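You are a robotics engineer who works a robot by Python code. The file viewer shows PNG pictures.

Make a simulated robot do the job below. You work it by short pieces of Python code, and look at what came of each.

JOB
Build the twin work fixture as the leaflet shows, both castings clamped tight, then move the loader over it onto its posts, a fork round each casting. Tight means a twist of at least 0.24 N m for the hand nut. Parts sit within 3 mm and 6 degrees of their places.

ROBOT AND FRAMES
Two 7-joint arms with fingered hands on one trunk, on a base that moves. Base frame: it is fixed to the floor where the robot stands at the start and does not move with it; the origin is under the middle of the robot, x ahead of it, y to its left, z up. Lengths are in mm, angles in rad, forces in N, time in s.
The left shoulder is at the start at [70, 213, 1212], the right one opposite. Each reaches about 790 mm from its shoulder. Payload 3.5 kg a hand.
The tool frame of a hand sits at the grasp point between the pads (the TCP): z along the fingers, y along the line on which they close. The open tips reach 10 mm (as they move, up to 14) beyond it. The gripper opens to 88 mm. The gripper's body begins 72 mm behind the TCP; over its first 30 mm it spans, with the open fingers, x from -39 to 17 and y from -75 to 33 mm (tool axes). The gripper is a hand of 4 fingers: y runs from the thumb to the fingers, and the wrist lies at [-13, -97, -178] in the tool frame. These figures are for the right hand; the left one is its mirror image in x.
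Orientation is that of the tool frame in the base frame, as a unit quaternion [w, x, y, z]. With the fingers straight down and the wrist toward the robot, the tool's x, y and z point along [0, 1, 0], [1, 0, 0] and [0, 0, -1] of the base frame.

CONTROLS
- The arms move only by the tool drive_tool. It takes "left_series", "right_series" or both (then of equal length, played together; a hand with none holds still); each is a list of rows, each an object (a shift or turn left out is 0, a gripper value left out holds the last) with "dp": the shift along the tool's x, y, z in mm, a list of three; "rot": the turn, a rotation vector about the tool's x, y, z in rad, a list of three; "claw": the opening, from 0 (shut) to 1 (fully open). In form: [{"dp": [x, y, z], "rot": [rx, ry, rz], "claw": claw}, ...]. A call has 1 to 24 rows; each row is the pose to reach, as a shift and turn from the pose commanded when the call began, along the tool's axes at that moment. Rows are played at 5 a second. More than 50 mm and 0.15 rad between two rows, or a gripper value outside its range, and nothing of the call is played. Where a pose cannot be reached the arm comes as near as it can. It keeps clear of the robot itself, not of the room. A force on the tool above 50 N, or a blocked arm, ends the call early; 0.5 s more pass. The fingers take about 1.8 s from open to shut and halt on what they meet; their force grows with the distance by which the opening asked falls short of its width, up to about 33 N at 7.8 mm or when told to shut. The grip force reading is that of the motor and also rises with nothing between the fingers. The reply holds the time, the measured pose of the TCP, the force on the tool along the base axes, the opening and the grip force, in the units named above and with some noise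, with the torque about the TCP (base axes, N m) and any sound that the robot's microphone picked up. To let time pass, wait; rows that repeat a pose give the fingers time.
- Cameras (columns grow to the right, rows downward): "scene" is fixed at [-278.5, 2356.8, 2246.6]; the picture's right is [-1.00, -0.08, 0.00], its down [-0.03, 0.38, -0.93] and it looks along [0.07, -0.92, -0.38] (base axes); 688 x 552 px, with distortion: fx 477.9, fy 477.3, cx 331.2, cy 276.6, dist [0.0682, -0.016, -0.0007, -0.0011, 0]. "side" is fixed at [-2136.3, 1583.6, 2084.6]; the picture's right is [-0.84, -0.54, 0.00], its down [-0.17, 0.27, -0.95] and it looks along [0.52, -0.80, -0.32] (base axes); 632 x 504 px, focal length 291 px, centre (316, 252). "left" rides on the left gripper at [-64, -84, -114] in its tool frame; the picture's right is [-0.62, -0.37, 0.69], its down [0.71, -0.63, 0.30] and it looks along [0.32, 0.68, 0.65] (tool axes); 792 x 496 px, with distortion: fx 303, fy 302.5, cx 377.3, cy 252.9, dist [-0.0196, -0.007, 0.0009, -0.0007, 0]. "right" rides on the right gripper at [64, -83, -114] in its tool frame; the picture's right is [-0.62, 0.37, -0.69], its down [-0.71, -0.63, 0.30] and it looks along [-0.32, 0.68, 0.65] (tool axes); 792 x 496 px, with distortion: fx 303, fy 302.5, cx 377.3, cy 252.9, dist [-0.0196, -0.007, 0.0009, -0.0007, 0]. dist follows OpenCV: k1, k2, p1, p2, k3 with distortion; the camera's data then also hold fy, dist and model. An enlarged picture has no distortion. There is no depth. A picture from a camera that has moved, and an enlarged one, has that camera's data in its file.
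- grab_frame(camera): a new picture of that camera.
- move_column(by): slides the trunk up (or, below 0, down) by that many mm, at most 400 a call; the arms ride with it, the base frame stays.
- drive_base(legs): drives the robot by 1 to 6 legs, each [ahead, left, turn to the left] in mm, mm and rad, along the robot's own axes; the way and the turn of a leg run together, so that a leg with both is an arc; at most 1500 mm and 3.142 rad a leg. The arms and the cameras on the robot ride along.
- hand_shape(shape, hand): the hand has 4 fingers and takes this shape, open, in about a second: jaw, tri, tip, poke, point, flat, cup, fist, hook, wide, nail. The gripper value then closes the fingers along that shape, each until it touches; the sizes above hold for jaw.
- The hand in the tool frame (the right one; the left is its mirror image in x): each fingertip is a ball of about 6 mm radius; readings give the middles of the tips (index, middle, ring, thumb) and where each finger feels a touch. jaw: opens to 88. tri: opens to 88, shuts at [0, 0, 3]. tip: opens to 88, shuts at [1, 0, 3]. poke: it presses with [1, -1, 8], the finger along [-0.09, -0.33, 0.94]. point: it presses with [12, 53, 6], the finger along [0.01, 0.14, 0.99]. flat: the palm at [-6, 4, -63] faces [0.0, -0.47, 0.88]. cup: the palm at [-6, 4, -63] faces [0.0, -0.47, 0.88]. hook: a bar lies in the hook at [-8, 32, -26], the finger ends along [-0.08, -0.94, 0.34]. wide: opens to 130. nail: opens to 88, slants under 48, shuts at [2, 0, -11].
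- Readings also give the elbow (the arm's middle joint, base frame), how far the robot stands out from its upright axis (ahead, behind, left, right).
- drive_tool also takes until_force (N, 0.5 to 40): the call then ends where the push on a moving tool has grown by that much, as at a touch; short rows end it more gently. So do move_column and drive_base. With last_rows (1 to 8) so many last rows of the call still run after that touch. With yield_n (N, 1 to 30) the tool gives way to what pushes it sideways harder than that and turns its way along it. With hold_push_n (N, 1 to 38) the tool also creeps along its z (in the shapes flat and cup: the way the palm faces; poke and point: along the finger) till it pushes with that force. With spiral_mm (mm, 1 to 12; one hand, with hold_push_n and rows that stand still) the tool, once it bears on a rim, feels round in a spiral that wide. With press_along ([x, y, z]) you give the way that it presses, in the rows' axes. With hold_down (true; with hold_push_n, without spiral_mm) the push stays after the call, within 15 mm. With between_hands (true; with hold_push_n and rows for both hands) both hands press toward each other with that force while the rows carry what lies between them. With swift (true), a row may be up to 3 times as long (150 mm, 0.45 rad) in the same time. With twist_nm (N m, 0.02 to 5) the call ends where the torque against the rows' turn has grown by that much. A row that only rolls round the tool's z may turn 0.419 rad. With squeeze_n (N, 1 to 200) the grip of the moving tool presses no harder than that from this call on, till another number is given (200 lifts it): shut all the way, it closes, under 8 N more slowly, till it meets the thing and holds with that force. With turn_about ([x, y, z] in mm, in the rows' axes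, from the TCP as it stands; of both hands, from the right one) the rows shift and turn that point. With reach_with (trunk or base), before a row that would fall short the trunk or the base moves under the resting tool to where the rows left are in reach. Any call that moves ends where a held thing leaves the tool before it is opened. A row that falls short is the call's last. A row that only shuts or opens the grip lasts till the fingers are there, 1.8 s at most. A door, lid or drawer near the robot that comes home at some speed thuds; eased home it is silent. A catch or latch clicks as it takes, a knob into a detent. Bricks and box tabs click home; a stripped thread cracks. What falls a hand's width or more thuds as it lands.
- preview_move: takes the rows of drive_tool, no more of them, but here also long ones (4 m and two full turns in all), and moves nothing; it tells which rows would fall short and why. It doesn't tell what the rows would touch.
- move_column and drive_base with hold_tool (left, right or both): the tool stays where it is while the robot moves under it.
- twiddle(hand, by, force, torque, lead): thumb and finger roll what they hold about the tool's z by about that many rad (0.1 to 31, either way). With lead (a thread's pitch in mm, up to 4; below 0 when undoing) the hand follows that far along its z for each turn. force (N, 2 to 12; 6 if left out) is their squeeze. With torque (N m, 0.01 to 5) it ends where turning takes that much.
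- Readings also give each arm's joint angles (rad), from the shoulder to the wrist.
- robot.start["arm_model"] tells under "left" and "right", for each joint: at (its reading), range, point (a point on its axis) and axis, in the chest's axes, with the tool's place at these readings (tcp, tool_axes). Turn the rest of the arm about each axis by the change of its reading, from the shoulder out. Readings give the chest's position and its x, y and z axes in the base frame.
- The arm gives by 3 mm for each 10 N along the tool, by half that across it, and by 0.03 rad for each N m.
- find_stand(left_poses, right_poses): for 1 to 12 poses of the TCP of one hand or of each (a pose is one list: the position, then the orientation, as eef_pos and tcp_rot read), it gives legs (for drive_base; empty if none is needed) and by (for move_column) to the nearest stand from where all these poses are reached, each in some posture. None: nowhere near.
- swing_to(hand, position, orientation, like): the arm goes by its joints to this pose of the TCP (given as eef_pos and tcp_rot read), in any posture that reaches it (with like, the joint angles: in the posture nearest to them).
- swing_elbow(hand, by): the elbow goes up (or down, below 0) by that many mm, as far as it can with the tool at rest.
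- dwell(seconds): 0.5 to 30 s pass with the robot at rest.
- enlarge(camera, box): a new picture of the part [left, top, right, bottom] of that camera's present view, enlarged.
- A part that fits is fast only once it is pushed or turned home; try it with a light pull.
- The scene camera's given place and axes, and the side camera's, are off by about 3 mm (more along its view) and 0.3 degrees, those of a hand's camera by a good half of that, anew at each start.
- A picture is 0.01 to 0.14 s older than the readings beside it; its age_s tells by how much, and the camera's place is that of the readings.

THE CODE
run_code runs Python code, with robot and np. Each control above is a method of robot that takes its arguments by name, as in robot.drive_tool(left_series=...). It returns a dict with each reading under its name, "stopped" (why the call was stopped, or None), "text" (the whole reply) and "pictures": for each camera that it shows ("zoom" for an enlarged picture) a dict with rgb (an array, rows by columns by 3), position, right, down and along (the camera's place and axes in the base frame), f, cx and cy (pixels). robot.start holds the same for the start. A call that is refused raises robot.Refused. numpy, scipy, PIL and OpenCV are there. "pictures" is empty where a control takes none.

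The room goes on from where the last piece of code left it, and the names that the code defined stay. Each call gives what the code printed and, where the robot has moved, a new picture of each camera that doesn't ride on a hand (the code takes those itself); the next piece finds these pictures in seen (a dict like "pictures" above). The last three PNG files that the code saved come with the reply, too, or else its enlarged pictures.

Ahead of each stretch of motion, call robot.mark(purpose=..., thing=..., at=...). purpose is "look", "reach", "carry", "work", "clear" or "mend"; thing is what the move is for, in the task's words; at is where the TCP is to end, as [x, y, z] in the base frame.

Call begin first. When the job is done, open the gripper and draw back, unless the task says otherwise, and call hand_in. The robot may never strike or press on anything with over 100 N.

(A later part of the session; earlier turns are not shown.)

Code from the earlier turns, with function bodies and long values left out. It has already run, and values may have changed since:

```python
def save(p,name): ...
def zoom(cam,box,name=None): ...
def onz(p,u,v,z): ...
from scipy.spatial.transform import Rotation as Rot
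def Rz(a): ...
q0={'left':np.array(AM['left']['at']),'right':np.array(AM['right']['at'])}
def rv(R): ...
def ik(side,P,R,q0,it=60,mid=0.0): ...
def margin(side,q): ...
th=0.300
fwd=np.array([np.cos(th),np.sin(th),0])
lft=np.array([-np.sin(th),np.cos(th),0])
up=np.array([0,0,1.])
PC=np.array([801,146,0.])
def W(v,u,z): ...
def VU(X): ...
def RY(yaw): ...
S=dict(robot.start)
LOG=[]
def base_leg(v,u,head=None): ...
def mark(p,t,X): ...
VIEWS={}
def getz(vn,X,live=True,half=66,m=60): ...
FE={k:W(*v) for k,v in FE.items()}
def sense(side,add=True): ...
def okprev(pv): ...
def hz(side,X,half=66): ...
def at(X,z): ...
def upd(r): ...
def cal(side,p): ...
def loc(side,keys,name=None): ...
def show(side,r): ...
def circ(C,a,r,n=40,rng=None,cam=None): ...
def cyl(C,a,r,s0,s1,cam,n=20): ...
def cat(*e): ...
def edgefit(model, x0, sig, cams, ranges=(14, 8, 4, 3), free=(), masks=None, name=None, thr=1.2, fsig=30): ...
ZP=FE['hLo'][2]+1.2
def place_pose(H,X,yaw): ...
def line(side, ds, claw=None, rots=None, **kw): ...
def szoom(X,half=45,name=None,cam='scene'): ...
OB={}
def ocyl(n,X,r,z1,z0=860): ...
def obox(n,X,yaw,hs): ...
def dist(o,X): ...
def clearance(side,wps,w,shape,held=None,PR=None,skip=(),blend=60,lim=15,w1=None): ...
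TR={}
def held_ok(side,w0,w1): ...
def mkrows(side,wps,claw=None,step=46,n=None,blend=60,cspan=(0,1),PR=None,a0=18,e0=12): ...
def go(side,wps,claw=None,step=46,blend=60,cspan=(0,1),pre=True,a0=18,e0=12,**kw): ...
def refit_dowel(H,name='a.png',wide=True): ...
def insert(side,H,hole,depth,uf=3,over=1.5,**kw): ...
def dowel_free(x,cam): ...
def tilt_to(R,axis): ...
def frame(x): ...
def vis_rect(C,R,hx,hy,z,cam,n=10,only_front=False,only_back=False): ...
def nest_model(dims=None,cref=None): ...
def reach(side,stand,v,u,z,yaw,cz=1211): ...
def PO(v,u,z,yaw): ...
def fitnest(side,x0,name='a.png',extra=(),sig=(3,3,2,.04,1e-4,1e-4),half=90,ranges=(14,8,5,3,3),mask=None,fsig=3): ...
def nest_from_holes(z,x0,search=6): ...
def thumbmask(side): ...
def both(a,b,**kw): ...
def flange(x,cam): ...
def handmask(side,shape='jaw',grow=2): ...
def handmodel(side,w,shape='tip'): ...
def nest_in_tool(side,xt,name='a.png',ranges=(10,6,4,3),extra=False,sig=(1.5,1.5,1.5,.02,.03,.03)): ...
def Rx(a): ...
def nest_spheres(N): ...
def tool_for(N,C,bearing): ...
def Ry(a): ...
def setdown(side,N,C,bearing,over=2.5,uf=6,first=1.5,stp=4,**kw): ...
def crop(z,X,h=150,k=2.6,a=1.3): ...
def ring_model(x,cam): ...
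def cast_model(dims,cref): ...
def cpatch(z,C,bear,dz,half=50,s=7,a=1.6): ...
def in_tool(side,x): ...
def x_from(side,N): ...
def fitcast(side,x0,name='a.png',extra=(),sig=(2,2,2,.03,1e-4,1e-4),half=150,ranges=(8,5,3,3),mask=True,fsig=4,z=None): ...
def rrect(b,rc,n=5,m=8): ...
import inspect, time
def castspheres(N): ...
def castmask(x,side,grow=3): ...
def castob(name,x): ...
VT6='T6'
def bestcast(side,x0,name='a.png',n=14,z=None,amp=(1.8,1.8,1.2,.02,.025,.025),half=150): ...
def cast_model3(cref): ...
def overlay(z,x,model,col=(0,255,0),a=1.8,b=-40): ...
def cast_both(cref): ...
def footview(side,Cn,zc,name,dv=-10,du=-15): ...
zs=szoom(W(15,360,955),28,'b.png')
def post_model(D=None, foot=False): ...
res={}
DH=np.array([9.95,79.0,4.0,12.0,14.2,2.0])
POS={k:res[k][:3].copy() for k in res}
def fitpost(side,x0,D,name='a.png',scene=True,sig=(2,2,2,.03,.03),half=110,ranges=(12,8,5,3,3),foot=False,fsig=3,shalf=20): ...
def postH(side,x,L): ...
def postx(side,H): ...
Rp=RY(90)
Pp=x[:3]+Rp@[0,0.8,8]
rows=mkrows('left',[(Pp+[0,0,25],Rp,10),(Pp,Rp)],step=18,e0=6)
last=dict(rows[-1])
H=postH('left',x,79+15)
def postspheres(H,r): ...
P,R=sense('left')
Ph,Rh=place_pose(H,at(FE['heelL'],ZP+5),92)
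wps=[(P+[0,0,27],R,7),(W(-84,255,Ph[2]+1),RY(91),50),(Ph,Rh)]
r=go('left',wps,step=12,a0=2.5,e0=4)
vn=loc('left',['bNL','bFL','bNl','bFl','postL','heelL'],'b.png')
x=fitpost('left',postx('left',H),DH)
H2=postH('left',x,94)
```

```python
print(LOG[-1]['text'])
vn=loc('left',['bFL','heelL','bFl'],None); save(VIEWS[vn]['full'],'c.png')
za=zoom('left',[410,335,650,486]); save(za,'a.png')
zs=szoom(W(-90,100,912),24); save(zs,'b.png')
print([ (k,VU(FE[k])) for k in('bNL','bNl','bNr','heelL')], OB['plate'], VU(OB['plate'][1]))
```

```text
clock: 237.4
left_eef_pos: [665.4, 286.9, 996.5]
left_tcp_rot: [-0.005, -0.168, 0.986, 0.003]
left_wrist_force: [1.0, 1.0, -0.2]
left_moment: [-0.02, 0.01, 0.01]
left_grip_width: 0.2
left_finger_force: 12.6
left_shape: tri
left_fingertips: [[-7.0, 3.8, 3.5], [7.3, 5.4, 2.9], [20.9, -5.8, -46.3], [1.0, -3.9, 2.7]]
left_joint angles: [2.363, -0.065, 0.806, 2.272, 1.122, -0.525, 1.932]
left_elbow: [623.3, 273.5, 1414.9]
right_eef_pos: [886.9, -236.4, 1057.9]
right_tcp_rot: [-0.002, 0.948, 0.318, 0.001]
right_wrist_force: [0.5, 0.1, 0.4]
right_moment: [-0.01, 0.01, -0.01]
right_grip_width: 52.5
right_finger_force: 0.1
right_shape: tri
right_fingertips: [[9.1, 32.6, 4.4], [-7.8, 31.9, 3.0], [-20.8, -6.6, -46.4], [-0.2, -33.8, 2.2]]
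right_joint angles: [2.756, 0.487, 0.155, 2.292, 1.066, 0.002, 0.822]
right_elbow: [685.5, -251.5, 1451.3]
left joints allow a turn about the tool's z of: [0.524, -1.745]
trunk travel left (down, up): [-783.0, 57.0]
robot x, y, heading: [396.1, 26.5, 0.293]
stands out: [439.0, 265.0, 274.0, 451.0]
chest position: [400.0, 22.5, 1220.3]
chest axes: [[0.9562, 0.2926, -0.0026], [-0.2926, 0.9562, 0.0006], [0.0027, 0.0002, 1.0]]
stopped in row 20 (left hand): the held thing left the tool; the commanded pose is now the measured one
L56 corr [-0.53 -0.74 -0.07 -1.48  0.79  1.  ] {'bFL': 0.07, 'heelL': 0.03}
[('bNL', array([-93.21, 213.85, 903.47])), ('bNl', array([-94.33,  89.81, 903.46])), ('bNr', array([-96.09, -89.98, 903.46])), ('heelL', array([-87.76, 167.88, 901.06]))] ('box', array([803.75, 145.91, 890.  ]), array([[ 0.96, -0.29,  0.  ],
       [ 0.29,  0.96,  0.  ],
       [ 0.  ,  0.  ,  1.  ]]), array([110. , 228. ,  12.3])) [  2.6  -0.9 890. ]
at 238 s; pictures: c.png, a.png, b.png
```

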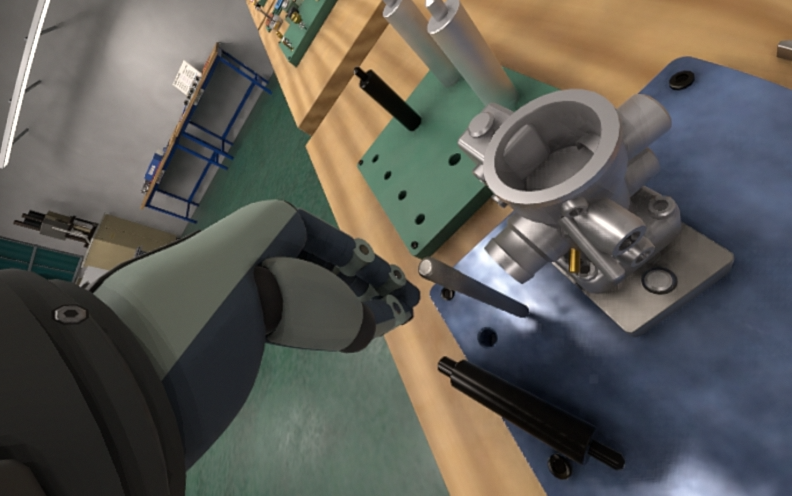

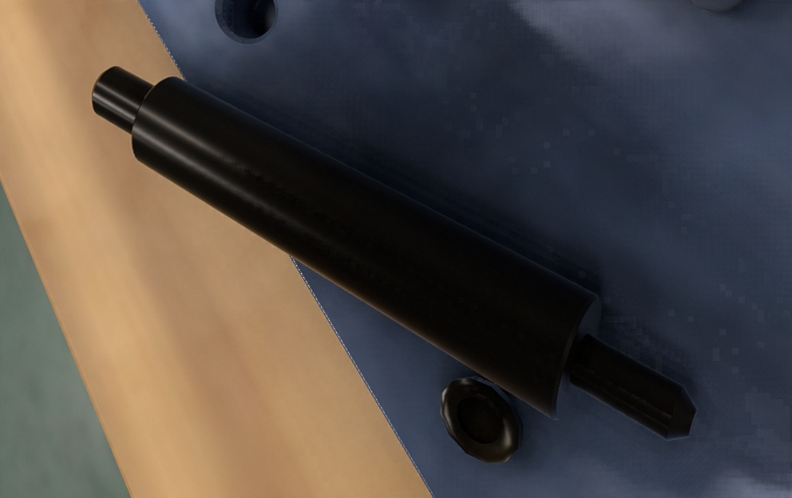

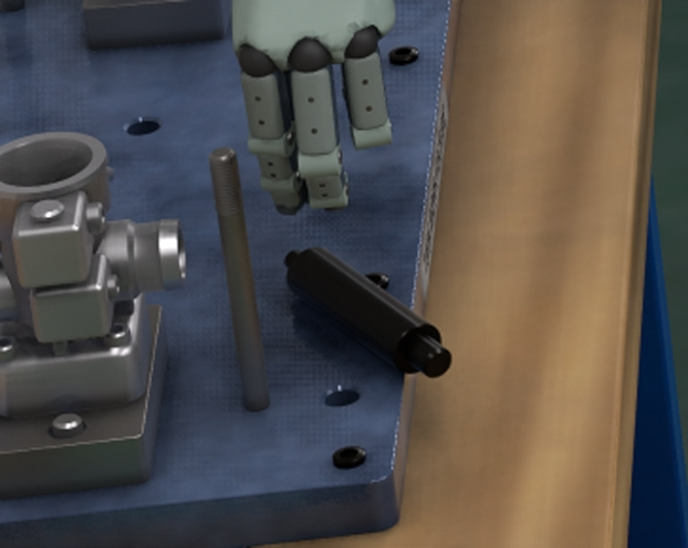

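```python
for L in LOG:
    for s_ in('left','right'):
        t=L.get(s_+'_touch')
        if t is not None or (L.get('stopped') and 'held' in L['stopped'] and s_ in L['stopped']):
            ft=L[s_+'_fingertips']
            print(L['clock'],s_[0],L[s_+'_shape'],'w',L[s_+'_grip_width'],'gf',L[s_+'_finger_force'],'Fz',L[s_+'_wrist_force'][2],'i',ft[0],'m',ft[1],'t',ft[3],'T',t,(L['stopped'] or '')[-75:-40] if L['stopped'] and 'held' in L['stopped'] else '')
```

```text
.4], [-0.2, -45.7, -6.0]] 
87.2 l wide w 11.0 gf 29.3 Fz 5.9 i [-5.2, 3.7, -0.4] m [8.1, 6.0, 1.4] t [1.9, 3.1, -3.8] T None ): the held thing left the tool; th
87.2 r wide w 20.4 gf 5.9 Fz 4.0 i [5.8, 16.7, 3.3] m [-10.0, 12.1, 3.0] t [1.1, -8.1, 0.0] T [None, None, None, [3.5, -10.0, 8.7]] ): the held thing left the tool; th
88.4 l wide w 0.0 gf 29.8 Fz 0.4 i [-4.8, -4.7, -0.6] m [9.6, -1.1, -0.5] t [0.8, 13.8, -6.3] T None ): the held thing left the tool; th
88.4 r wide w 17.7 gf 5.1 Fz 2.7 i [4.8, 13.9, 1.6] m [-8.9, 10.1, 3.3] t [0.4, -10.3, 1.2] T [None, [-7.7, 7.5, 9.1], None, [2.9, -12.1, 8.9]] ): the held thing left the tool; th
96.0 r wide w 37.8 gf 33.6 Fz 0.2 i [6.1, 27.2, 3.2] m [-8.9, 29.3, 2.5] t [0.3, -32.3, 2.5] T [[6.7, 25.2, 2.6], [-9.3, 25.4, 3.3], [-22.9, 25.6, -0.2], [-0.3, -28.0, 3.5]] 
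97.2 r wide w 37.7 gf 33.4 Fz -7.8 i [7.3, 28.1, 2.6] m [-8.4, 27.3, 2.7] t [2.2, -31.8, 3.0] T [[7.5, 26.1, 3.4], [-7.9, 25.4, 3.0], [-22.9, 25.8, 0.7], [1.8, -29.2, 2.2]] 
100.5 l wide w 38.6 gf 32.9 Fz 0.0 i [-4.9, 30.1, 2.8] m [8.9, 30.4, 2.6] t [0.0, -29.7, 3.0] T [[-5.4, 27.0, 2.8], [8.3, 26.5, 3.0], [23.5, 26.5, -0.2], [-0.2, -27.7, 3.2]] 
100.5 r wide w 36.8 gf 32.9 Fz -9.0 i [5.8, 27.6, 2.7] m [-9.5, 29.0, 3.4] t [0.8, -33.1, 2.7] T [[6.4, 25.3, 3.2], [-8.5, 25.4, 3.9], [-23.1, 25.6, -0.3], [0.5, -28.7, 3.7]] 
102.4 l wide w 38.3 gf 33.2 Fz -8.9 i [-4.9, 28.8, 2.5] m [8.9, 30.4, 2.6] t [-1.3, -29.5, 3.9] T [[-5.4, 26.8, 3.4], [8.7, 27.2, 2.7], [24.1, 25.6, -0.1], [-0.5, -27.8, 2.8]] 
102.4 r wide w 36.4 gf 33.6 Fz -9.3 i [5.8, 27.6, 2.7] m [-9.5, 29.0, 3.4] t [0.8, -33.1, 2.7] T [[5.7, 25.4, 3.2], [-8.7, 24.8, 4.6], [-23.1, 25.3, -0.5], [1.3, -29.0, 3.0]] 
104.1 l wide w 7.8 gf 0.1 Fz -0.2 i [-4.9, 11.9, 3.2] m [10.5, 11.3, 3.1] t [-0.2, -8.4, 3.3] T None ): the held thing left the tool; th
104.1 r wide w 36.1 gf 32.7 Fz -10.1 i [6.6, 29.4, 4.1] m [-8.8, 26.9, 3.7] t [-0.2, -29.5, 3.4] T [[6.8, 27.7, 3.1], [-8.5, 27.2, 10.0], [-21.9, 17.5, 0.8], [0.4, -27.0, 3.2]] ): the held thing left the tool; th
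108.0 r wide w 36.2 gf 33.2 Fz -6.4 i [5.4, 29.7, 2.7] m [-9.9, 26.5, 3.5] t [0.5, -30.8, 3.1] T [[5.0, 26.7, 1.9], [-9.1, 26.1, 10.3], [-21.5, 17.1, 1.6], [0.5, -27.2, 2.8]] 
108.6 r wide w 36.2 gf 33.6 Fz -2.3 i [5.4, 29.7, 2.7] m [-9.9, 26.5, 3.5] t [-0.2, -30.0, 3.2] T [[5.5, 26.8, 3.3], [-10.1, 25.2, 10.6], [-21.7, 17.2, 1.2], [0.1, -27.1, 2.5]] 
118.3 r jaw w 41.4 gf 32.9 Fz 0.3 i [4.1, 31.4, 3.9] m [-9.4, 32.1, 3.0] t [-0.6, -27.6, 3.5] T [[4.6, 29.3, 3.7], [-9.0, 29.0, 3.2], [-22.8, 29.1, -0.2], [-0.3, -24.7, 2.8]] 
121.2 r jaw w 40.2 gf 32.8 Fz 16.3 i [4.0, 30.5, 3.9] m [-8.3, 31.2, 2.9] t [0.3, -29.0, 3.2] T [[4.0, 28.1, 3.9], [-9.3, 28.4, 3.4], [-23.7, 27.5, -0.2], [-0.2, -25.7, 2.9]] 
126.2 r jaw w 49.2 gf 33.0 Fz 0.1 i [5.0, 31.3, 3.9] m [-8.3, 31.2, 2.9] t [0.4, -29.5, 3.2] T [[4.8, 28.4, 4.0], [-8.9, 27.9, 2.7], [-22.4, 27.2, 0.3], [0.1, -26.1, 3.2]] 
134.4 r jaw w 38.5 gf 33.0 Fz -8.0 i [5.7, 29.4, 3.2] m [-10.0, 29.9, 2.8] t [0.4, -29.5, 3.2] T [[4.9, 26.3, 2.9], [-8.8, 27.0, 2.4], [-24.0, 28.1, -0.1], [-0.1, -26.8, 3.2]] 
139.7 r jaw w 38.5 gf 32.7 Fz -8.8 i [5.7, 29.4, 3.2] m [-10.0, 29.9, 2.8] t [1.4, -30.6, 3.3] T [[5.1, 27.9, 2.7], [-8.9, 26.6, 3.0], [-23.0, 26.7, 0.9], [1.3, -27.2, 3.1]] 
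142.2 l jaw w 41.1 gf 32.7 Fz 0.7 i [-3.9, 29.8, 2.9] m [10.9, 30.2, 2.3] t [-0.2, -30.1, 2.6] T [[-4.0, 27.2, 2.8], [10.6, 27.4, 3.7], [22.3, 26.6, 0.0], [1.0, -27.0, 2.2]] 
142.2 r jaw w 38.3 gf 33.2 Fz -7.9 i [5.7, 29.4, 3.2] m [-10.0, 29.9, 2.8] t [-0.7, -30.0, 3.2] T [[5.2, 26.9, 3.5], [-8.8, 26.4, 2.8], [-22.4, 27.1, 0.7], [-0.1, -26.7, 2.6]] 
144.3 l jaw w 38.5 gf 33.0 Fz -9.1 i [-4.8, 29.8, 3.0] m [9.0, 29.8, 2.9] t [-0.5, -29.9, 3.3] T [[-4.7, 27.2, 2.6], [8.9, 26.8, 3.4], [23.2, 26.1, 1.6], [-1.7, -27.3, 3.1]] 
144.3 r jaw w 38.3 gf 32.9 Fz -8.4 i [5.7, 29.4, 3.2] m [-10.0, 29.9, 2.8] t [0.7, -29.5, 3.7] T [[4.8, 28.2, 2.4], [-9.2, 26.9, 2.4], [-22.7, 27.0, 0.6], [1.3, -26.6, 3.4]] 
149.3 l jaw w 37.9 gf 32.7 Fz -9.1 i [-5.4, 28.5, 3.8] m [9.0, 29.8, 2.9] t [-0.3, -30.0, 2.7] T [[-5.4, 26.1, 3.1], [9.2, 27.9, 3.6], [23.3, 27.1, 0.6], [0.4, -26.4, 2.8]] 
149.3 r jaw w 38.3 gf 33.1 Fz -8.1 i [4.6, 30.2, 3.4] m [-10.0, 29.9, 2.8] t [0.7, -29.5, 3.7] T [[5.1, 28.1, 3.0], [-9.4, 27.5, 3.7], [-23.0, 27.0, -0.7], [1.3, -26.0, 2.9]] 
152.6 l jaw w 37.9 gf 33.0 Fz -9.6 i [-5.4, 28.5, 3.8] m [9.0, 29.8, 2.9] t [-0.3, -30.0, 2.7] T [[-5.3, 26.7, 3.7], [8.3, 26.9, 3.7], [23.3, 27.0, 0.3], [-0.5, -27.3, 3.9]] 
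152.6 r jaw w 38.3 gf 32.8 Fz -7.6 i [4.6, 30.2, 3.4] m [-10.0, 29.9, 2.8] t [-0.5, -30.0, 3.7] T [[6.2, 27.3, 3.3], [-9.1, 27.2, 3.7], [-23.0, 27.5, -0.5], [-0.6, -27.0, 2.3]] 
156.3 l jaw w 37.9 gf 33.1 Fz -9.1 i [-5.4, 28.5, 3.8] m [9.0, 29.8, 2.9] t [-0.3, -30.0, 2.7] T [[-5.6, 27.1, 3.1], [8.8, 26.9, 4.5], [23.1, 26.8, -1.5], [-0.2, -26.9, 3.2]] 
156.3 r jaw w 38.3 gf 32.5 Fz -9.9 i [4.6, 30.2, 3.4] m [-10.0, 29.9, 2.8] t [1.0, -30.2, 2.8] T [[4.7, 28.3, 3.4], [-8.4, 27.0, 2.8], [-23.3, 26.5, 0.4], [1.2, -27.3, 3.4]] 
157.6 l jaw w 37.9 gf 32.8 Fz -8.7 i [-5.4, 28.5, 3.8] m [9.0, 29.8, 2.9] t [-0.3, -30.0, 2.7] T [[-5.3, 27.4, 3.3], [8.6, 27.1, 4.0], [23.1, 26.9, -0.1], [0.2, -26.5, 2.5]] 
157.6 r jaw w 38.3 gf 33.0 Fz -7.6 i [4.6, 30.2, 3.4] m [-10.0, 29.9, 2.8] t [1.0, -30.2, 2.8] T [[3.7, 28.2, 2.8], [-8.7, 26.3, 3.0], [-22.8, 26.0, 0.0], [0.0, -26.7, 2.8]] 
159.8 l jaw w 37.8 gf 32.9 Fz -4.8 i [-5.4, 28.5, 3.8] m [9.0, 29.8, 2.9] t [-2.2, -30.0, 3.3] T [[-4.6, 27.2, 2.9], [8.1, 27.3, 3.0], [22.4, 26.0, 0.4], [0.1, -27.0, 2.4]] 
159.8 r jaw w 38.3 gf 32.8 Fz -9.1 i [4.6, 30.2, 3.4] m [-10.0, 29.9, 2.8] t [-0.5, -30.0, 2.5] T [[3.3, 27.5, 3.2], [-9.0, 27.1, 3.6], [-23.1, 27.0, -0.6], [0.3, -26.5, 3.4]] 
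162.7 r jaw w 38.3 gf 32.7 Fz -9.7 i [4.6, 30.2, 3.4] m [-10.0, 29.9, 2.8] t [-0.5, -30.0, 2.5] T [[4.4, 27.4, 3.0], [-8.3, 27.3, 2.7], [-22.6, 27.0, 0.6], [-0.4, -26.7, 3.4]] 
167.9 r jaw w 38.8 gf 33.6 Fz -9.1 i [5.2, 30.4, 3.9] m [-9.8, 29.3, 3.6] t [-1.0, -30.0, 3.1] T [[4.6, 26.9, 4.0], [-10.1, 27.8, 3.1], [-22.6, 26.5, -0.7], [-0.5, -27.0, 3.0]] 
170.2 r jaw w 38.8 gf 33.0 Fz -4.8 i [5.2, 30.4, 3.9] m [-9.8, 29.3, 3.6] t [0.6, -30.0, 3.0] T [[5.5, 28.3, 4.1], [-10.5, 26.2, 2.8], [-23.5, 26.9, 0.2], [1.4, -27.6, 3.1]] 
181.6 r tri w 29.7 gf 28.0 Fz -0.1 i [7.1, 20.0, 3.0] m [-8.5, 21.5, 3.5] t [-0.1, -24.6, 1.8] T [[5.7, 18.3, 2.6], [-5.6, 17.9, 4.8], None, [0.4, -22.3, 2.1]] 
182.8 r tri w 27.7 gf 28.0 Fz -2.1 i [6.4, 20.2, 2.9] m [-9.5, 20.4, 2.7] t [-0.2, -26.2, 3.3] T [[5.9, 17.4, 2.9], [-7.2, 17.6, 3.1], None, [0.3, -24.2, 1.6]] 
188.7 r tri w 27.5 gf 28.0 Fz -1.7 i [6.4, 20.2, 2.9] m [-9.5, 20.4, 2.7] t [-0.7, -25.7, 2.5] T [[6.2, 17.3, 3.8], [-7.7, 18.0, 3.6], None, [-0.8, -23.1, 1.8]] 
193.9 r tri w 26.7 gf 28.3 Fz -2.1 i [6.4, 20.2, 2.9] m [-9.5, 20.4, 2.7] t [-0.5, -26.1, 2.9] T [[7.1, 17.9, 2.9], [-7.9, 17.1, 3.9], None, [1.2, -23.3, 1.7]] 
195.6 r tri w 26.6 gf 28.0 Fz 3.8 i [6.4, 20.2, 2.9] m [-9.5, 20.4, 2.7] t [0.1, -25.4, 2.4] T [[6.8, 17.1, 3.0], [-6.7, 17.6, 3.9], None, [0.6, -22.1, 1.9]] 
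208.9 l tri w 35.2 gf 19.3 Fz 0.4 i [-7.0, 22.6, 2.6] m [7.5, 21.6, 3.3] t [0.0, -26.4, 1.3] T [[-4.7, 18.2, 3.2], [5.7, 17.2, 2.5], None, [-0.2, -22.5, 1.9]] 
213.3 l tri w 29.4 gf 28.1 Fz -2.6 i [-7.0, 20.9, 3.5] m [7.4, 20.6, 2.2] t [0.7, -25.1, 1.9] T [[-5.4, 18.5, 3.4], [7.5, 18.0, 3.3], None, [1.5, -21.9, 2.6]] 
218.9 l tri w 28.9 gf 27.9 Fz -2.8 i [-7.0, 20.9, 3.5] m [5.4, 22.4, 3.8] t [1.4, -25.2, 1.9] T [[-6.4, 19.4, 3.3], [6.0, 18.3, 4.0], None, [2.1, -22.2, 1.9]] 
221.2 l tri w 28.9 gf 27.8 Fz -0.7 i [-7.0, 20.9, 3.5] m [5.5, 21.0, 4.9] t [-1.0, -24.7, 1.8] T [[-6.1, 17.7, 3.2], [6.3, 17.2, 3.2], None, [0.0, -21.7, 2.6]] 
232.9 l tri w 11.9 gf 15.0 Fz 0.8 i [-8.7, 9.8, 2.6] m [7.8, 9.1, 3.2] t [0.4, -14.9, 1.8] T [[-5.8, 7.9, 3.0], [5.4, 7.5, 5.1], None, [0.7, -10.8, 2.0]] 
237.4 l tri w 0.2 gf 12.6 Fz -0.2 i [-7.0, 3.8, 3.5] m [7.3, 5.4, 2.9] t [1.0, -3.9, 2.7] T None ): the held thing left the tool; th
at 238 s; pictures: none, as the robot has not moved
```

```python
def lying_model(free=False):
    def m(x,cam):
        C=x[:3]; b=th+x[3]; a=np.array([np.cos(b)*np.cos(x[4]),np.sin(b)*np.cos(x[4]),np.sin(x[4])]); d=x[5:] if free else DLY   # C: body middle; a: toward the pin
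        r,L,sr,sl,pl=d
        e=[cyl(C,a,r,-L/2+1.5,L/2-1.5,cam,30),cyl(C,a,sr,-L/2-sl+2,-L/2-4,cam,6),cyl(C,a,4,L/2+4,L/2+pl-1,cam,6)]
        e+=[circ(C+a*(L/2-.3),a,r-.1,16,rng=(-80,80),cam=cam),circ(C-a*(L/2-.3),a,r-.1,16,rng=(-80,80),cam=cam),circ(C-a*(L/2+sl-.5),a,sr-.2,12,rng=(-80,80),cam=cam),circ(C+a*(L/2+pl),a,4,8,rng=(-70,70),cam=cam)]
        return cat(*e)
    return m
vn=loc('left',['bFL','heelL'],None); za=cal('left',zoom('left',[410,335,650,486])); zs=szoom(W(-90,110,912),16)
A=onz(za,152,120,912.3); B=onz(za,578,355,912.3); print(VU(A),VU(B),np.linalg.norm(A-B))
d=B-A; x0=np.array([*(A+B)/2,np.arctan2(d@lft,d@fwd),0,9.95,79,6,12,13])
xy,sd=edgefit(lying_model(True),x0,np.array([2,2,.5,.03,.005,.1,1,.3,3,3]),[za,zs],ranges=(14,8,5,3,3),free=(1,),fsig=3,name='a.png',thr=.6)
print(VU(xy[:3]),np.degrees(xy[3:5]),xy[5:],sd,edgefit.off)
```

```text
L57 corr [-0.54 -0.74 -0.07 -1.49  0.8   0.99] {'bFL': 0.07, 'heelL': 0.03}
[-116.71  157.72  912.3 ] [-72.16  91.5  912.3 ] 79.80857047141086
[-93.71 124.27 912.29] [-56.93  -0.2 ] [ 9.98 78.25  5.83 14.68 12.28] [0.16 0.04 0.39 0.   0.   0.03 0.16 0.06 0.13 0.07] [[ 0.   -0.  ]
 [ 0.39 -0.5 ]]
at 238 s; pictures: a.png
```

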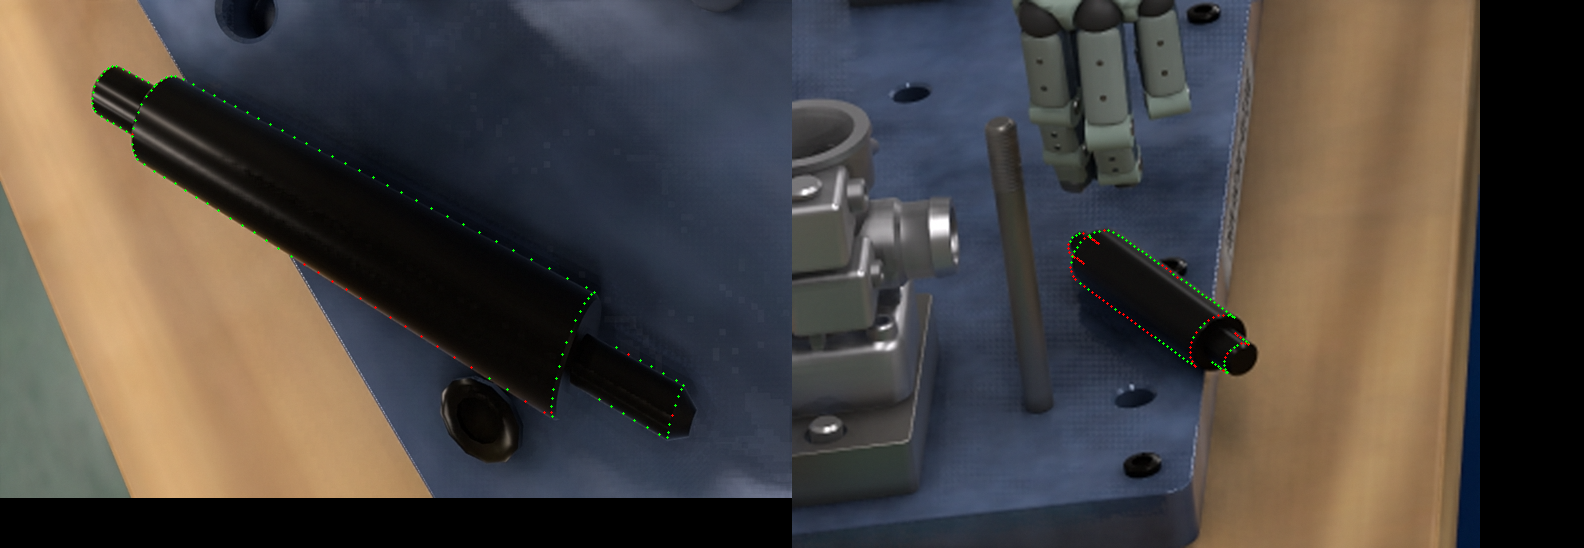

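```python
DLY=np.array([9.98,78.6,5.9,15,12.2])
def RT(side,yaw,al):   # tool leaning toward its ring-finger side by al degrees
    s=1 if side=='left' else -1; R=RY(yaw)@Rot.from_rotvec([0,-s*np.radians(al),0]).as_matrix(); return R
print(RT('left',0,30).T@[0,0,-1],RT('right',0,30).T@[0,0,-1])
Bm=Rz(th)
def reachR(side,stand,X,R,cz=1215,seeds=None,ret=False):
    P=VU(X)-[stand[0],stand[1],cz]; best=(-1,None)
    for seed in(seeds or (q0[side],np.array(S[side+'_joint angles']))):
        q,e,er=ik(side,P,Bm.T@R,seed,it=50,mid=.2)
        if e<1 and er<.01:
            m=margin(side,q)
            if m>best[0]: best=(m,q)
    return best if ret else round(float(best[0]),2)
def clr(side,X,R,w,shape,skip=()):
    sp=handmodel(side,w,shape); Y=X+sp[:,:3]@R.T; best=(99,'')
    for n,o in OB.items():
        if n in skip: continue
        c=(dist(o,Y)-sp[:,3]).min()
        if c<best[0]: best=(round(float(c),1),n)
    return best
OB.pop('heel1',None)
b=xy[3]; ap=np.array([np.cos(th+b),np.sin(th+b),0]); Cly=xy[:3].copy()
for al in(50,58,65):
  for s in(0,8,14):
    R=RT('left',np.degrees(b)+90,al-90); X=Cly+ap*s-R@[0,0,2.5]
    print(al,s,clr('left',X,R,38,'tri',('plate',)),clr('left',X,R,20,'tri'),[reachR('left',st,X,R) for st in((-422,5),(-480,5),(-540,5),(-600,5),(-540,100),(-540,-80))])
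print('place heelL, left hand')
for yaw in range(-90,150,15):
    R=RT('left',yaw,58); X=at(FE['heelL'],ZP+39.3+8)-R@[0,0,2.5]
    print(yaw,clr('left',X,R,34,'tri'),[reachR('left',st,X,R) for st in((-422,5),(-480,5),(-540,5),(-600,5),(-540,100),(-540,-80))])
```

```text
[0.5  0.   0.87] [-0.5   0.    0.87]
50 0 (15.5, 'studL') (-0.5, 'plate') [-1.0, -1.0, -1.0, -1.0, -1.0, 0.07]
50 8 (17.0, 'nestL') (-0.5, 'plate') [-1.0, -1.0, -1.0, -1.0, -1.0, 0.06]
50 14 (15.7, 'nestL') (-0.5, 'plate') [-1.0, -1.0, -1.0, -1.0, -1.0, 0.05]
58 0 (12.5, 'studL') (0.3, 'plate') [-1.0, 0.02, 0.02, 0.02, -1.0, 0.16]
58 8 (17.1, 'studL') (0.3, 'plate') [-1.0, 0.02, 0.02, -1.0, -1.0, 0.14]
58 14 (17.5, 'nestL') (0.3, 'plate') [-1.0, 0.02, 0.02, -1.0, -1.0, 0.13]
65 0 (10.6, 'studL') (1.0, 'plate') [0.02, 0.05, 0.07, 0.05, -1.0, 0.23]
65 8 (14.2, 'studL') (1.0, 'plate') [0.02, 0.04, 0.05, 0.04, -1.0, 0.22]
65 14 (18.0, 'studL') (1.0, 'plate') [0.02, 0.03, 0.04, 0.03, -1.0, 0.21]
place heelL, left hand
-90 (-31.6, 'castL') [0.43, 0.38, 0.07, -1.0, 0.16, -1.0]
-75 (-21.6, 'castL_blk') [0.83, 0.66, 0.44, -1.0, 0.61, 0.23]
-60 (-19.4, 'castL_spg') [0.74, 0.89, 0.72, 0.45, 0.92, 0.49]
-45 (-12.6, 'castL_spg') [0.59, 0.81, 1.01, 0.84, 1.0, 0.77]
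-30 (-9.1, 'studL') [0.47, 0.63, 0.88, 1.11, 0.78, 1.06]
-15 (-10.7, 'studL') [0.31, 0.45, 0.67, 0.93, 0.58, 0.84]
0 (-6.8, 'studL') [0.15, 0.32, 0.48, 0.71, 0.41, 0.63]
15 (-3.3, 'studL') [-1.0, 0.16, 0.35, 0.53, 0.31, 0.45]
30 (1.0, 'studL') [-1.0, 0.04, 0.22, 0.42, 0.09, 0.32]
45 (6.8, 'studL') [-1.0, -1.0, 0.16, 0.33, 0.22, 0.2]
60 (12.7, 'studL') [-1.0, -1.0, 0.16, 0.09, -1.0, 0.02]
75 (18.5, 'studL') [-1.0, -1.0, -1.0, 0.06, -1.0, 0.16]
90 (23.8, 'studL') [-1.0, -1.0, -1.0, 0.02, -1.0, -1.0]
105 (21.2, 'studL') [-1.0, -1.0, -1.0, -1.0, -1.0, 0.04]
120 (15.8, 'studL') [-1.0, -1.0, -1.0, -1.0, -1.0, 0.03]
135 (10.0, 'studL') [-1.0, -1.0, -1.0, -1.0, -1.0, 0.02]
at 238 s; pictures: none, as the robot has not moved
```

```python
def pickR(side,al,flip=False):
    # al: angle between the tool's z and the post's downward axis, signed toward the ring side
    a_t=RT(side,0,al).T@[0,0,-1.]; best=None
    for yw in(np.degrees(b)+90,np.degrees(b)-90):
        for ln in(al-90,al+90):
            if abs(ln)>60: continue
            R=RT(side,yw,ln)
            if (R@a_t)@(-ap)>.999: return R,yw,ln
t0=time.time()
for side,al,yaws in(('left',60,(45,60)),('left',90,(45,60)),('right',-55,(45,60,75,90,105,120)),('right',60,(-135,-120,-90,-60,-45))):
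    Rp,yw,ln=pickR(side,al); Xp=Cly+ap*8-Rp@[0,0,2.5]; print(side,al,'pick yaw',round(yw),'lean',ln,clr(side,Xp,Rp,38,'tri',('plate',)))
    ok=[]
    for y_ in yaws:
        R=RT(side,y_,al); X=at(FE['heelL'],ZP+47.3)-R@[0,0,2.5]; c=clr(side,X,R,34,'tri'); print('   place yaw',y_,c)
        if c[0]>4: ok.append((y_,X,R))
    out=[]
    for sv in(-422,-500,-580,-660):
        for su in(-240,-160,-80,5,100,200):
            mp=reachR(side,(sv,su),Xp,Rp)
            if mp<.1: continue
            mm=max([(reachR(side,(sv,su),X,R),y_) for y_,X,R in ok]+[(-1,0)]); out.append((min(mp,mm[0]),sv,su,mp,mm))
    print('  ',sorted(out,reverse=True)[:6],time.time()-t0)
```

```text
left 60 pick yaw 33 lean -30 (16.3, 'studL')
   place yaw 45 (7.0, 'studL')
   place yaw 60 (12.9, 'studL')
   [(0.46, -580, -240, 0.46, (0.48, 60)), (0.39, -660, -240, 0.39, (0.9, 45)), (0.35, -500, -240, 0.43, (0.35, 45)), (0.3, -580, -160, 0.3, (0.45, 45)), (0.25, -500, -160, 0.32, (0.25, 45)), (0.24, -660, -160, 0.24, (0.72, 45))] 1.4446876049041748
left 90 pick yaw 33 lean 0 (6.8, 'studL')
   place yaw 45 (10.5, 'studL')
   place yaw 60 (14.4, 'plate')
   [(0.43, -660, -240, 0.79, (0.43, 60)), (0.38, -660, -160, 0.62, (0.38, 60)), (0.31, -660, -80, 0.46, (0.31, 45)), (0.28, -660, 5, 0.28, (0.33, 45)), (0.26, -500, -240, 0.26, (0.41, 45)), (0.22, -500, -80, 0.22, (0.35, 45))] 2.8740553855895996
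right -55 pick yaw 33 lean 35 (17.3, 'nestL')
   place yaw 45 (5.9, 'studL')
   place yaw 60 (11.9, 'studL')
   place yaw 75 (17.7, 'studL')
   place yaw 90 (23.1, 'studL')
   place yaw 105 (21.2, 'studL')
   place yaw 120 (15.7, 'studL')
   [(0.6, -660, 200, 0.95, (0.6, 90)), (0.52, -660, 100, 0.73, (0.52, 120)), (0.46, -580, 100, 0.87, (0.46, 105)), (0.38, -580, 200, 0.83, (0.38, 90)), (0.32, -500, 100, 0.54, (0.32, 105)), (0.26, -422, -80, 0.39, (0.26, 120))] 7.275866508483887
right 60 pick yaw -147 lean -30 (3.5, 'castL_pins')
   place yaw -135 (10.4, 'studL')
   place yaw -120 (16.2, 'studL')
   place yaw -90 (23.6, 'studL')
   place yaw -60 (12.5, 'studL')
   place yaw -45 (6.6, 'studL')
   [(0.02, -580, 200, 0.11, (0.02, -45)), (-1, -422, 200, 0.47, (-1, 0)), (-1, -422, 100, 0.31, (-1, 0)), (-1, -500, 200, 0.28, (-1, 0))] 9.650861978530884
at 238 s; pictures: none, as the robot has not moved
```

```python
for k in('heel2','post1','post2'): ocyl(k,POS[k],10 if k[0]=='h' else 13,POS[k][2]+16)
sts=((-422,5),(-400,-30),(-390,-70),(-380,0))
for al in(45,55):
    print('heelR al',al)
    for yaw in range(-90,-15,15):
        R=RT('left',yaw,al); X=at(FE['heelR'],ZP+79-20)-R@[0,0,2.5]
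        print('  ',yaw,clr('left',X,R,32,'tri'),[reachR('left',st,X,R) for st in sts])
    print('heel2 pick')
    for yaw in range(-45,60,15):
        R=RT('left',yaw,al); X=POS['heel2']-[0,0,20]-R@[0,0,2.5]
        print('  ',yaw,clr('left',X,R,38,'tri',('heel2',)),[reachR('left',st,X,R) for st in sts])
al=38
for k,C,sk in(('post2',POS['post2']-[0,0,16],('post2','heel2')),('post1',POS['post1']-[0,0,16],('post1','post2','heel2')),('postL',at(FE['postL'],ZP+97.5-16),()),('postR',at(FE['postR'],ZP+97.5-16),())):
    print(k)
    for yaw in range(-90,31,30):
        R=RT('left',yaw,al); X=C-R@[0,0,2.5]
        print('  ',yaw,clr('left',X,R,42,'tri',sk),[reachR('left',st,X,R) for st in sts])
```

```text
heelR al 45
   -90 (22.2, 'studR') [-1.0, -1.0, -1.0, -1.0]
   -75 (20.7, 'studR') [-1.0, 0.09, 0.37, 0.14]
   -60 (15.4, 'studR') [0.19, 0.4, 0.53, 0.35]
   -45 (9.9, 'studR') [0.35, 0.5, 0.63, 0.44]
   -30 (4.3, 'studR') [0.39, 0.52, 0.66, 0.45]
heel2 pick
   -45 (-13.1, 'post2') [0.59, 0.5, 0.34, 0.65]
   -30 (-4.4, 'post2') [0.84, 0.73, 0.58, 0.5]
   -15 (2.3, 'post2') [0.45, 0.45, 0.53, 0.42]
   0 (9.2, 'post2') [0.44, 0.41, 0.4, 0.39]
   15 (14.1, 'post2') [0.42, 0.38, 0.36, 0.36]
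   30 (19.8, 'post2') [0.41, 0.37, 0.34, 0.33]
   45 (24.0, 'post2') [0.33, 0.37, 0.35, 0.26]
heelR al 55
   -90 (22.9, 'studR') [-1.0, -1.0, -1.0, -1.0]
   -75 (20.8, 'studR') [-1.0, -1.0, 0.23, -1.0]
   -60 (15.5, 'studR') [-1.0, 0.37, 0.52, 0.34]
   -45 (9.9, 'studR') [0.37, 0.52, 0.66, 0.47]
   -30 (4.4, 'studR') [0.43, 0.57, 0.71, 0.5]
heel2 pick
   -45 (-13.6, 'post2') [0.38, 0.28, 0.02, 0.46]
   -30 (-4.2, 'post2') [0.65, 0.54, 0.36, 0.68]
   -15 (3.6, 'post2') [0.8, 0.71, 0.66, 0.47]
   0 (10.0, 'post2') [0.45, 0.43, 0.5, 0.38]
   15 (15.7, 'post2') [0.4, 0.38, 0.33, 0.32]
   30 (20.4, 'post2') [0.37, 0.32, 0.29, 0.28]
   45 (24.9, 'post2') [0.35, 0.3, 0.27, 0.25]
post2
   -90 (34.1, 'post1') [-1.0, -1.0, -1.0, 0.04]
   -60 (45.4, 'post1') [0.3, 0.22, -1.0, 0.44]
   -30 (56.0, 'post1') [0.86, 0.77, 0.62, 0.67]
   0 (69.8, 'post1') [0.46, 0.45, 0.45, 0.43]
   30 (60.7, 'post1') [0.5, 0.47, 0.46, 0.44]
post1
   -90 (70.2, 'trayL') [0.13, 0.14, 0.06, 0.3]
   -60 (70.2, 'trayL') [0.65, 0.6, 0.49, 0.74]
   -30 (70.2, 'trayL') [0.8, 0.69, 0.69, 0.58]
   0 (70.2, 'trayL') [0.47, 0.46, 0.44, 0.45]
   30 (70.2, 'trayL') [0.34, 0.36, 0.44, 0.22]
postL
   -90 (31.4, 'castL_pins') [0.4, 0.42, 0.43, 0.45]
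   -60 (29.0, 'castL_pins') [0.78, 0.68, 0.66, 0.59]
   -30 (23.7, 'castL_pins') [0.46, 0.39, 0.37, 0.3]
   0 (17.0, 'castL') [0.18, 0.09, 0.06, 0.02]
   30 (7.0, 'castL_pins') [0.09, -1.0, -1.0, -1.0]
postR
   -90 (28.2, 'castR_pins') [0.29, 0.34, 0.4, 0.27]
   -60 (35.9, 'castR_pins') [0.76, 0.72, 0.65, 0.67]
   -30 (46.7, 'castR_pins') [0.51, 0.39, 0.34, 0.35]
   0 (60.2, 'castR_pins') [0.31, 0.17, 0.09, 0.17]
   30 (51.0, 'castR_pins') [0.11, 0.09, 0.05, 0.02]
at 238 s; pictures: none, as the robot has not moved
```

```python
AL=58
Rp,yw,ln=pickR('left',AL); Xp=Cly+ap*7-Rp@[0,0,2.5]
def quat(R): q=Rot.from_matrix(R).as_quat(); return [float(q[3]),*map(float,q[:3])]
Rq=RT('left',55,AL); Xq=at(FE['heelL'],ZP+46.3)-Rq@[0,0,2.5]
for sv in(-520,-550,-580):
    print(sv,[(su,reachR('left',(sv,su),Xp,Rp),reachR('left',(sv,su),Xq,Rq),reachR('left',(sv,su),Xq+[0,0,25],Rq)) for su in(-120,-160,-200,-240)])
print(reachR('left',(-560,-200),Xp,Rp,ret=True),reachR('left',(-560,-200),Xq,Rq,ret=True),S['left_joint angles'])
print(robot.find_stand(left_poses=[[*map(float,Xp),*quat(Rp)],[*map(float,Xq),*quat(Rq)]])['text'])
```

```text
-520 [(-120, 0.22, 0.15, 0.07), (-160, 0.3, 0.21, 0.14), (-200, 0.38, 0.29, 0.23), (-240, 0.46, 0.39, 0.34)]
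-550 [(-120, 0.22, 0.24, 0.17), (-160, 0.29, 0.29, 0.23), (-200, 0.37, 0.38, 0.32), (-240, 0.45, 0.45, 0.42)]
-580 [(-120, 0.21, 0.31, 0.27), (-160, 0.28, 0.39, 0.33), (-200, 0.36, 0.46, 0.41), (-240, 0.43, 0.53, 0.48)]
(np.float64(0.3670670203247469), array([ 2.05, -0.03,  0.23,  1.81,  0.98,  0.04,  0.39])) (np.float64(0.4042078097210444), array([ 2.13,  0.93, -0.34,  2.11, -1.05,  0.76, -0.23])) [2.363, -0.065, 0.806, 2.272, 1.122, -0.525, 1.932]
legs: [[-75.0, 0.0, 0.0]]
by: 0.0
at 238 s; pictures: scene, side
```

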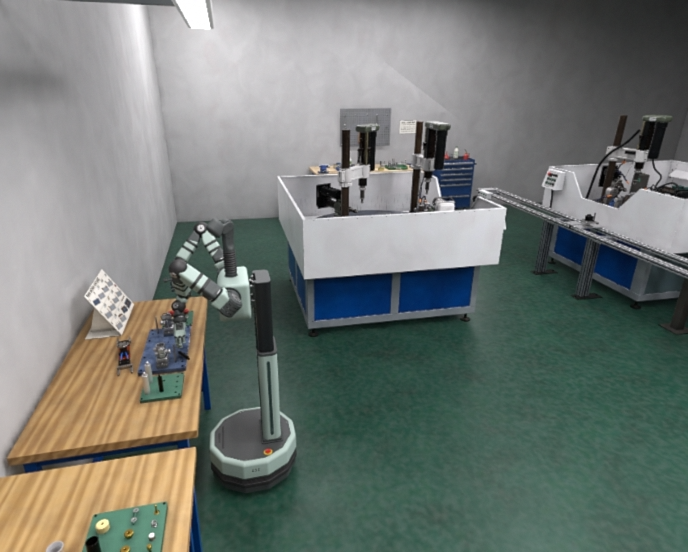

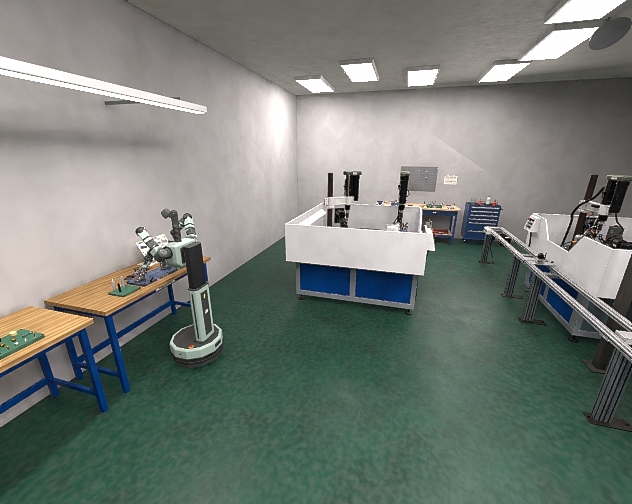

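```python
mark('mend','fallen heel post',Xp)
r=upd(robot.drive_base(legs=[base_leg(-565,-170)])); print(r['stopped'],VU(np.array([*S['robot x, y, heading'][:2],0]))); show('left',r)
obox('lying',Cly,np.degrees(b),[55,10,10])
Ph=Xp+[0,0,28]
wps=[(Xp+[0,0,70]-fwd*25-lft*25,Rp,40),(Ph,Rp)]
clearance('left',wps,10,'tri',w1=44,lim=25)
rows=mkrows('left',wps,claw=42/88,cspan=(0,.6)); rows[0]['claw']=0.1
pv=robot.preview_move(left_series=rows); print(len(rows),pv['text'])
if okprev(pv):
    r=upd(robot.drive_tool(left_series=rows)); show('left',r); print(S['left_joint angles'])
    vn=loc('left',['bNL','bFL','bNl','bFl','postL','heelL','postR'],'b.png'); save(VIEWS[vn]['full'],'c.png')
```

```text
None [-563.28 -171.29    0.  ]
left vuz [-230.24    2.94  995.23] yaw 92.7 tilt [-0.5   0.46] F [ 0.31 -1.35 -0.1 ] M [0.0, 0.01, -0.03] w 0.2 gf 22.1 stop: None t 240.1
clearance {'lying': (16.6, '100%', [-7, 28, 2]), 'studL': (16.5, '100%', [24, 31, -28]), 'castL_spg': (18.4, '100%', [9, 38, -33])}
12 every row is in reach
left fingertips at the last pose, as now bent (base frame): [[684.0, 229.0, 937.0], [672.0, 233.0, 947.0], [686.0, 222.0, 1000.0], [685.0, 237.0, 944.0]]
left vuz [-89.56 118.99 941.27] yaw 32.9 tilt [-16.44  25.51] F [-0.47 -0.17 -0.1 ] M [0.02, 0.01, -0.01] w 41.6 gf 0.0 stop: None t 243.0
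[2.135, -0.136, 0.248, 1.854, 0.953, -0.056, 0.443]
L58 corr [0.16 0.15 0.5  0.03 1.67 0.09] {'bNL': 0.22, 'bFL': 0.06, 'bNl': 0.07, 'postL': 0.03, 'heelL': 0.13}
at 243 s; pictures: scene, side, b.png, c.png
```

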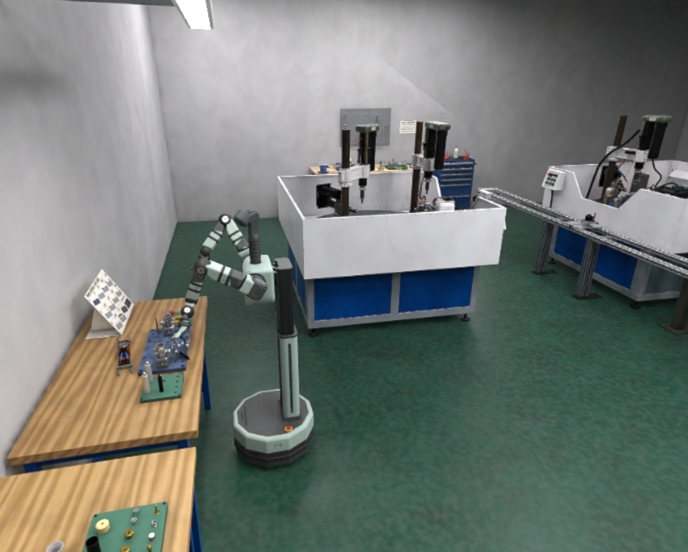

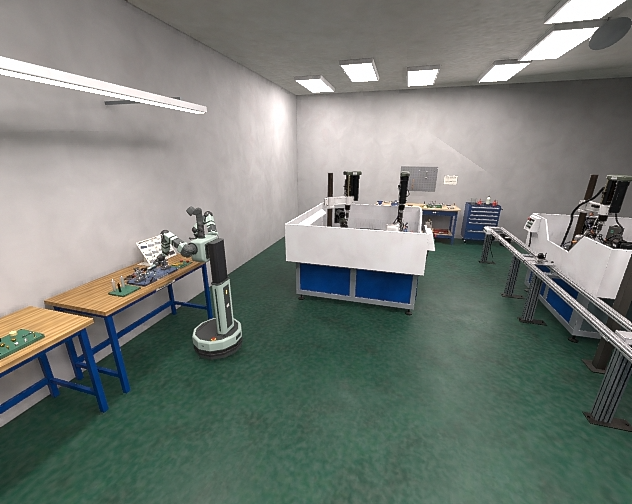

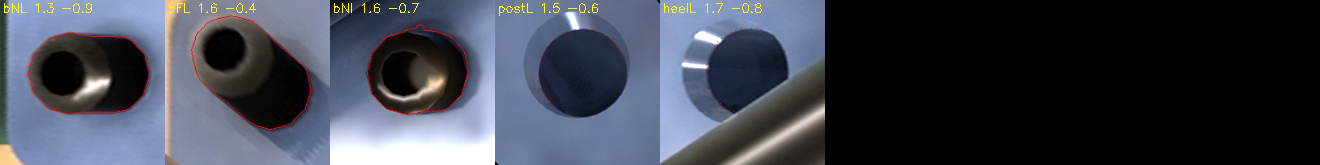

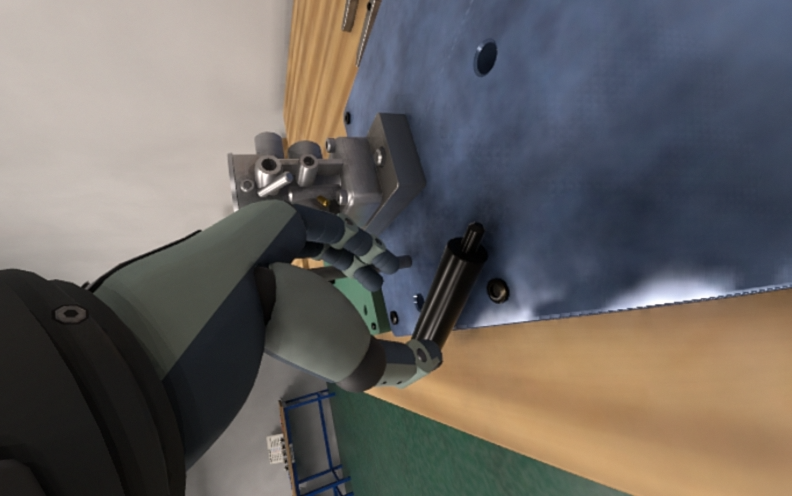

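```python
def fitly(side,x0,name='a.png',sig=(2,2,.3,.03,.003),half=110,ranges=(12,8,5,3,3),scene=True):
    sense(side); z=hz(side,np.array(x0[:3]),half); cams=[z]+([szoom(np.array(x0[:3]),18)] if scene else [])
    x,sd=edgefit(lying_model(),np.array(x0[:5],float),np.array(sig),cams,ranges=ranges,free=(1,),fsig=3,name=name,thr=.7,masks=[handmask(side,grow=1)(z),None][:len(cams)])
    print('lying',VU(x[:3]),np.degrees(x[3:5]),'sd',sd[:3],np.degrees(sd[3:]),edgefit.off[1:].ravel()); return x
xy2=fitly('left',[*xy[:4],0])
print(S['left_fingertips'])
```

```text
lying [-94.17 123.27 912.31] [-56.3   -0.28] sd [0.07 0.23 0.18] [0.07 0.07] [-1.6   0.91]
[[-6.8, 26.5, 2.4], [7.8, 27.4, 3.1], [20.9, -4.8, -46.9], [0.8, -28.2, 2.1]]
at 243 s; pictures: a.png
```

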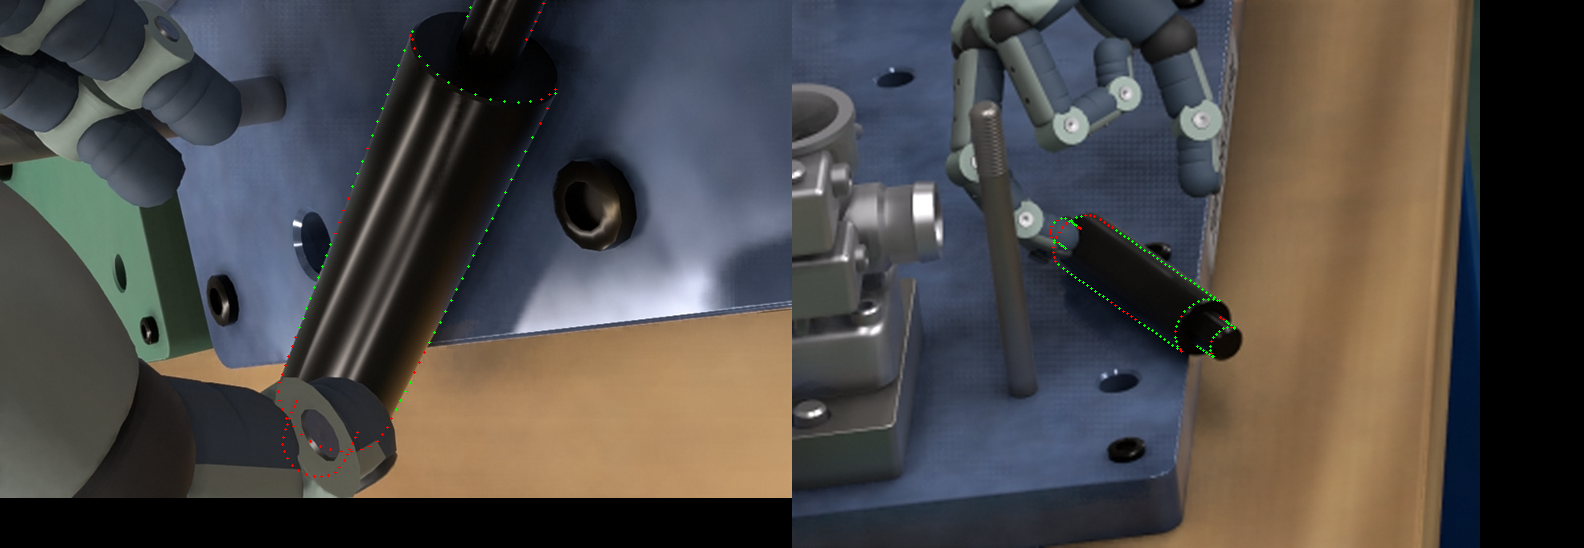

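```python
b=xy2[3]; ap=np.array([np.cos(th+b),np.sin(th+b),0]); Cly=at(xy2[:3],912.3)
Rp,yw,ln=pickR('left',AL); Xp=Cly+ap*6-Rp@[0,-1.1,2.5]+[0,0,.2]
P,R=sense('left'); d=Xp-P; w=rv(Rp@R.T); print(VU(d+PC),np.degrees(w))
dh=at(d,0)
r=line('left',[dh+[0,0,d[2]*f] for f in(.25,.5,.72,.88,1)],rots=[w]*5,until_force=3)
vn=loc('left',['bNL','bFL','bNl','postL'],None)
x=fitly('left',xy2); P,R=sense('left'); print('axis point in tool',R.T@(x[:3]+ap*6-P),S['left_fingertips'])
```

```text
[  1.91  -1.77 -26.78] [-0.03  0.04  0.79]
left vuz [-87.42 115.87 914.9 ] yaw 33.8 tilt [-16.8   25.23] F [ 0.23 -0.6  -0.3 ] M [-0.01, 0.02, 0.01] w 41.6 gf 0.0 stop: None t 244.7
    left_touch : [[-10.6, 28.0, 10.1], None, None, None]
L59 corr [-0.31 -0.24  0.07 -0.91  1.22  0.72] {'bNl': 0.02, 'postL': 0.03}
lying [-93.73 123.21 911.98] [-56.96  -0.13] sd [0.09 0.31 0.18] [0.08 0.08] [ 1.79 -1.07]
axis point in tool [-0.21 -1.23  4.19] [[-6.8, 26.5, 2.4], [7.8, 27.4, 3.1], [20.9, -4.8, -46.9], [0.8, -28.2, 2.1]]
at 245 s; pictures: scene, side, a.png
```

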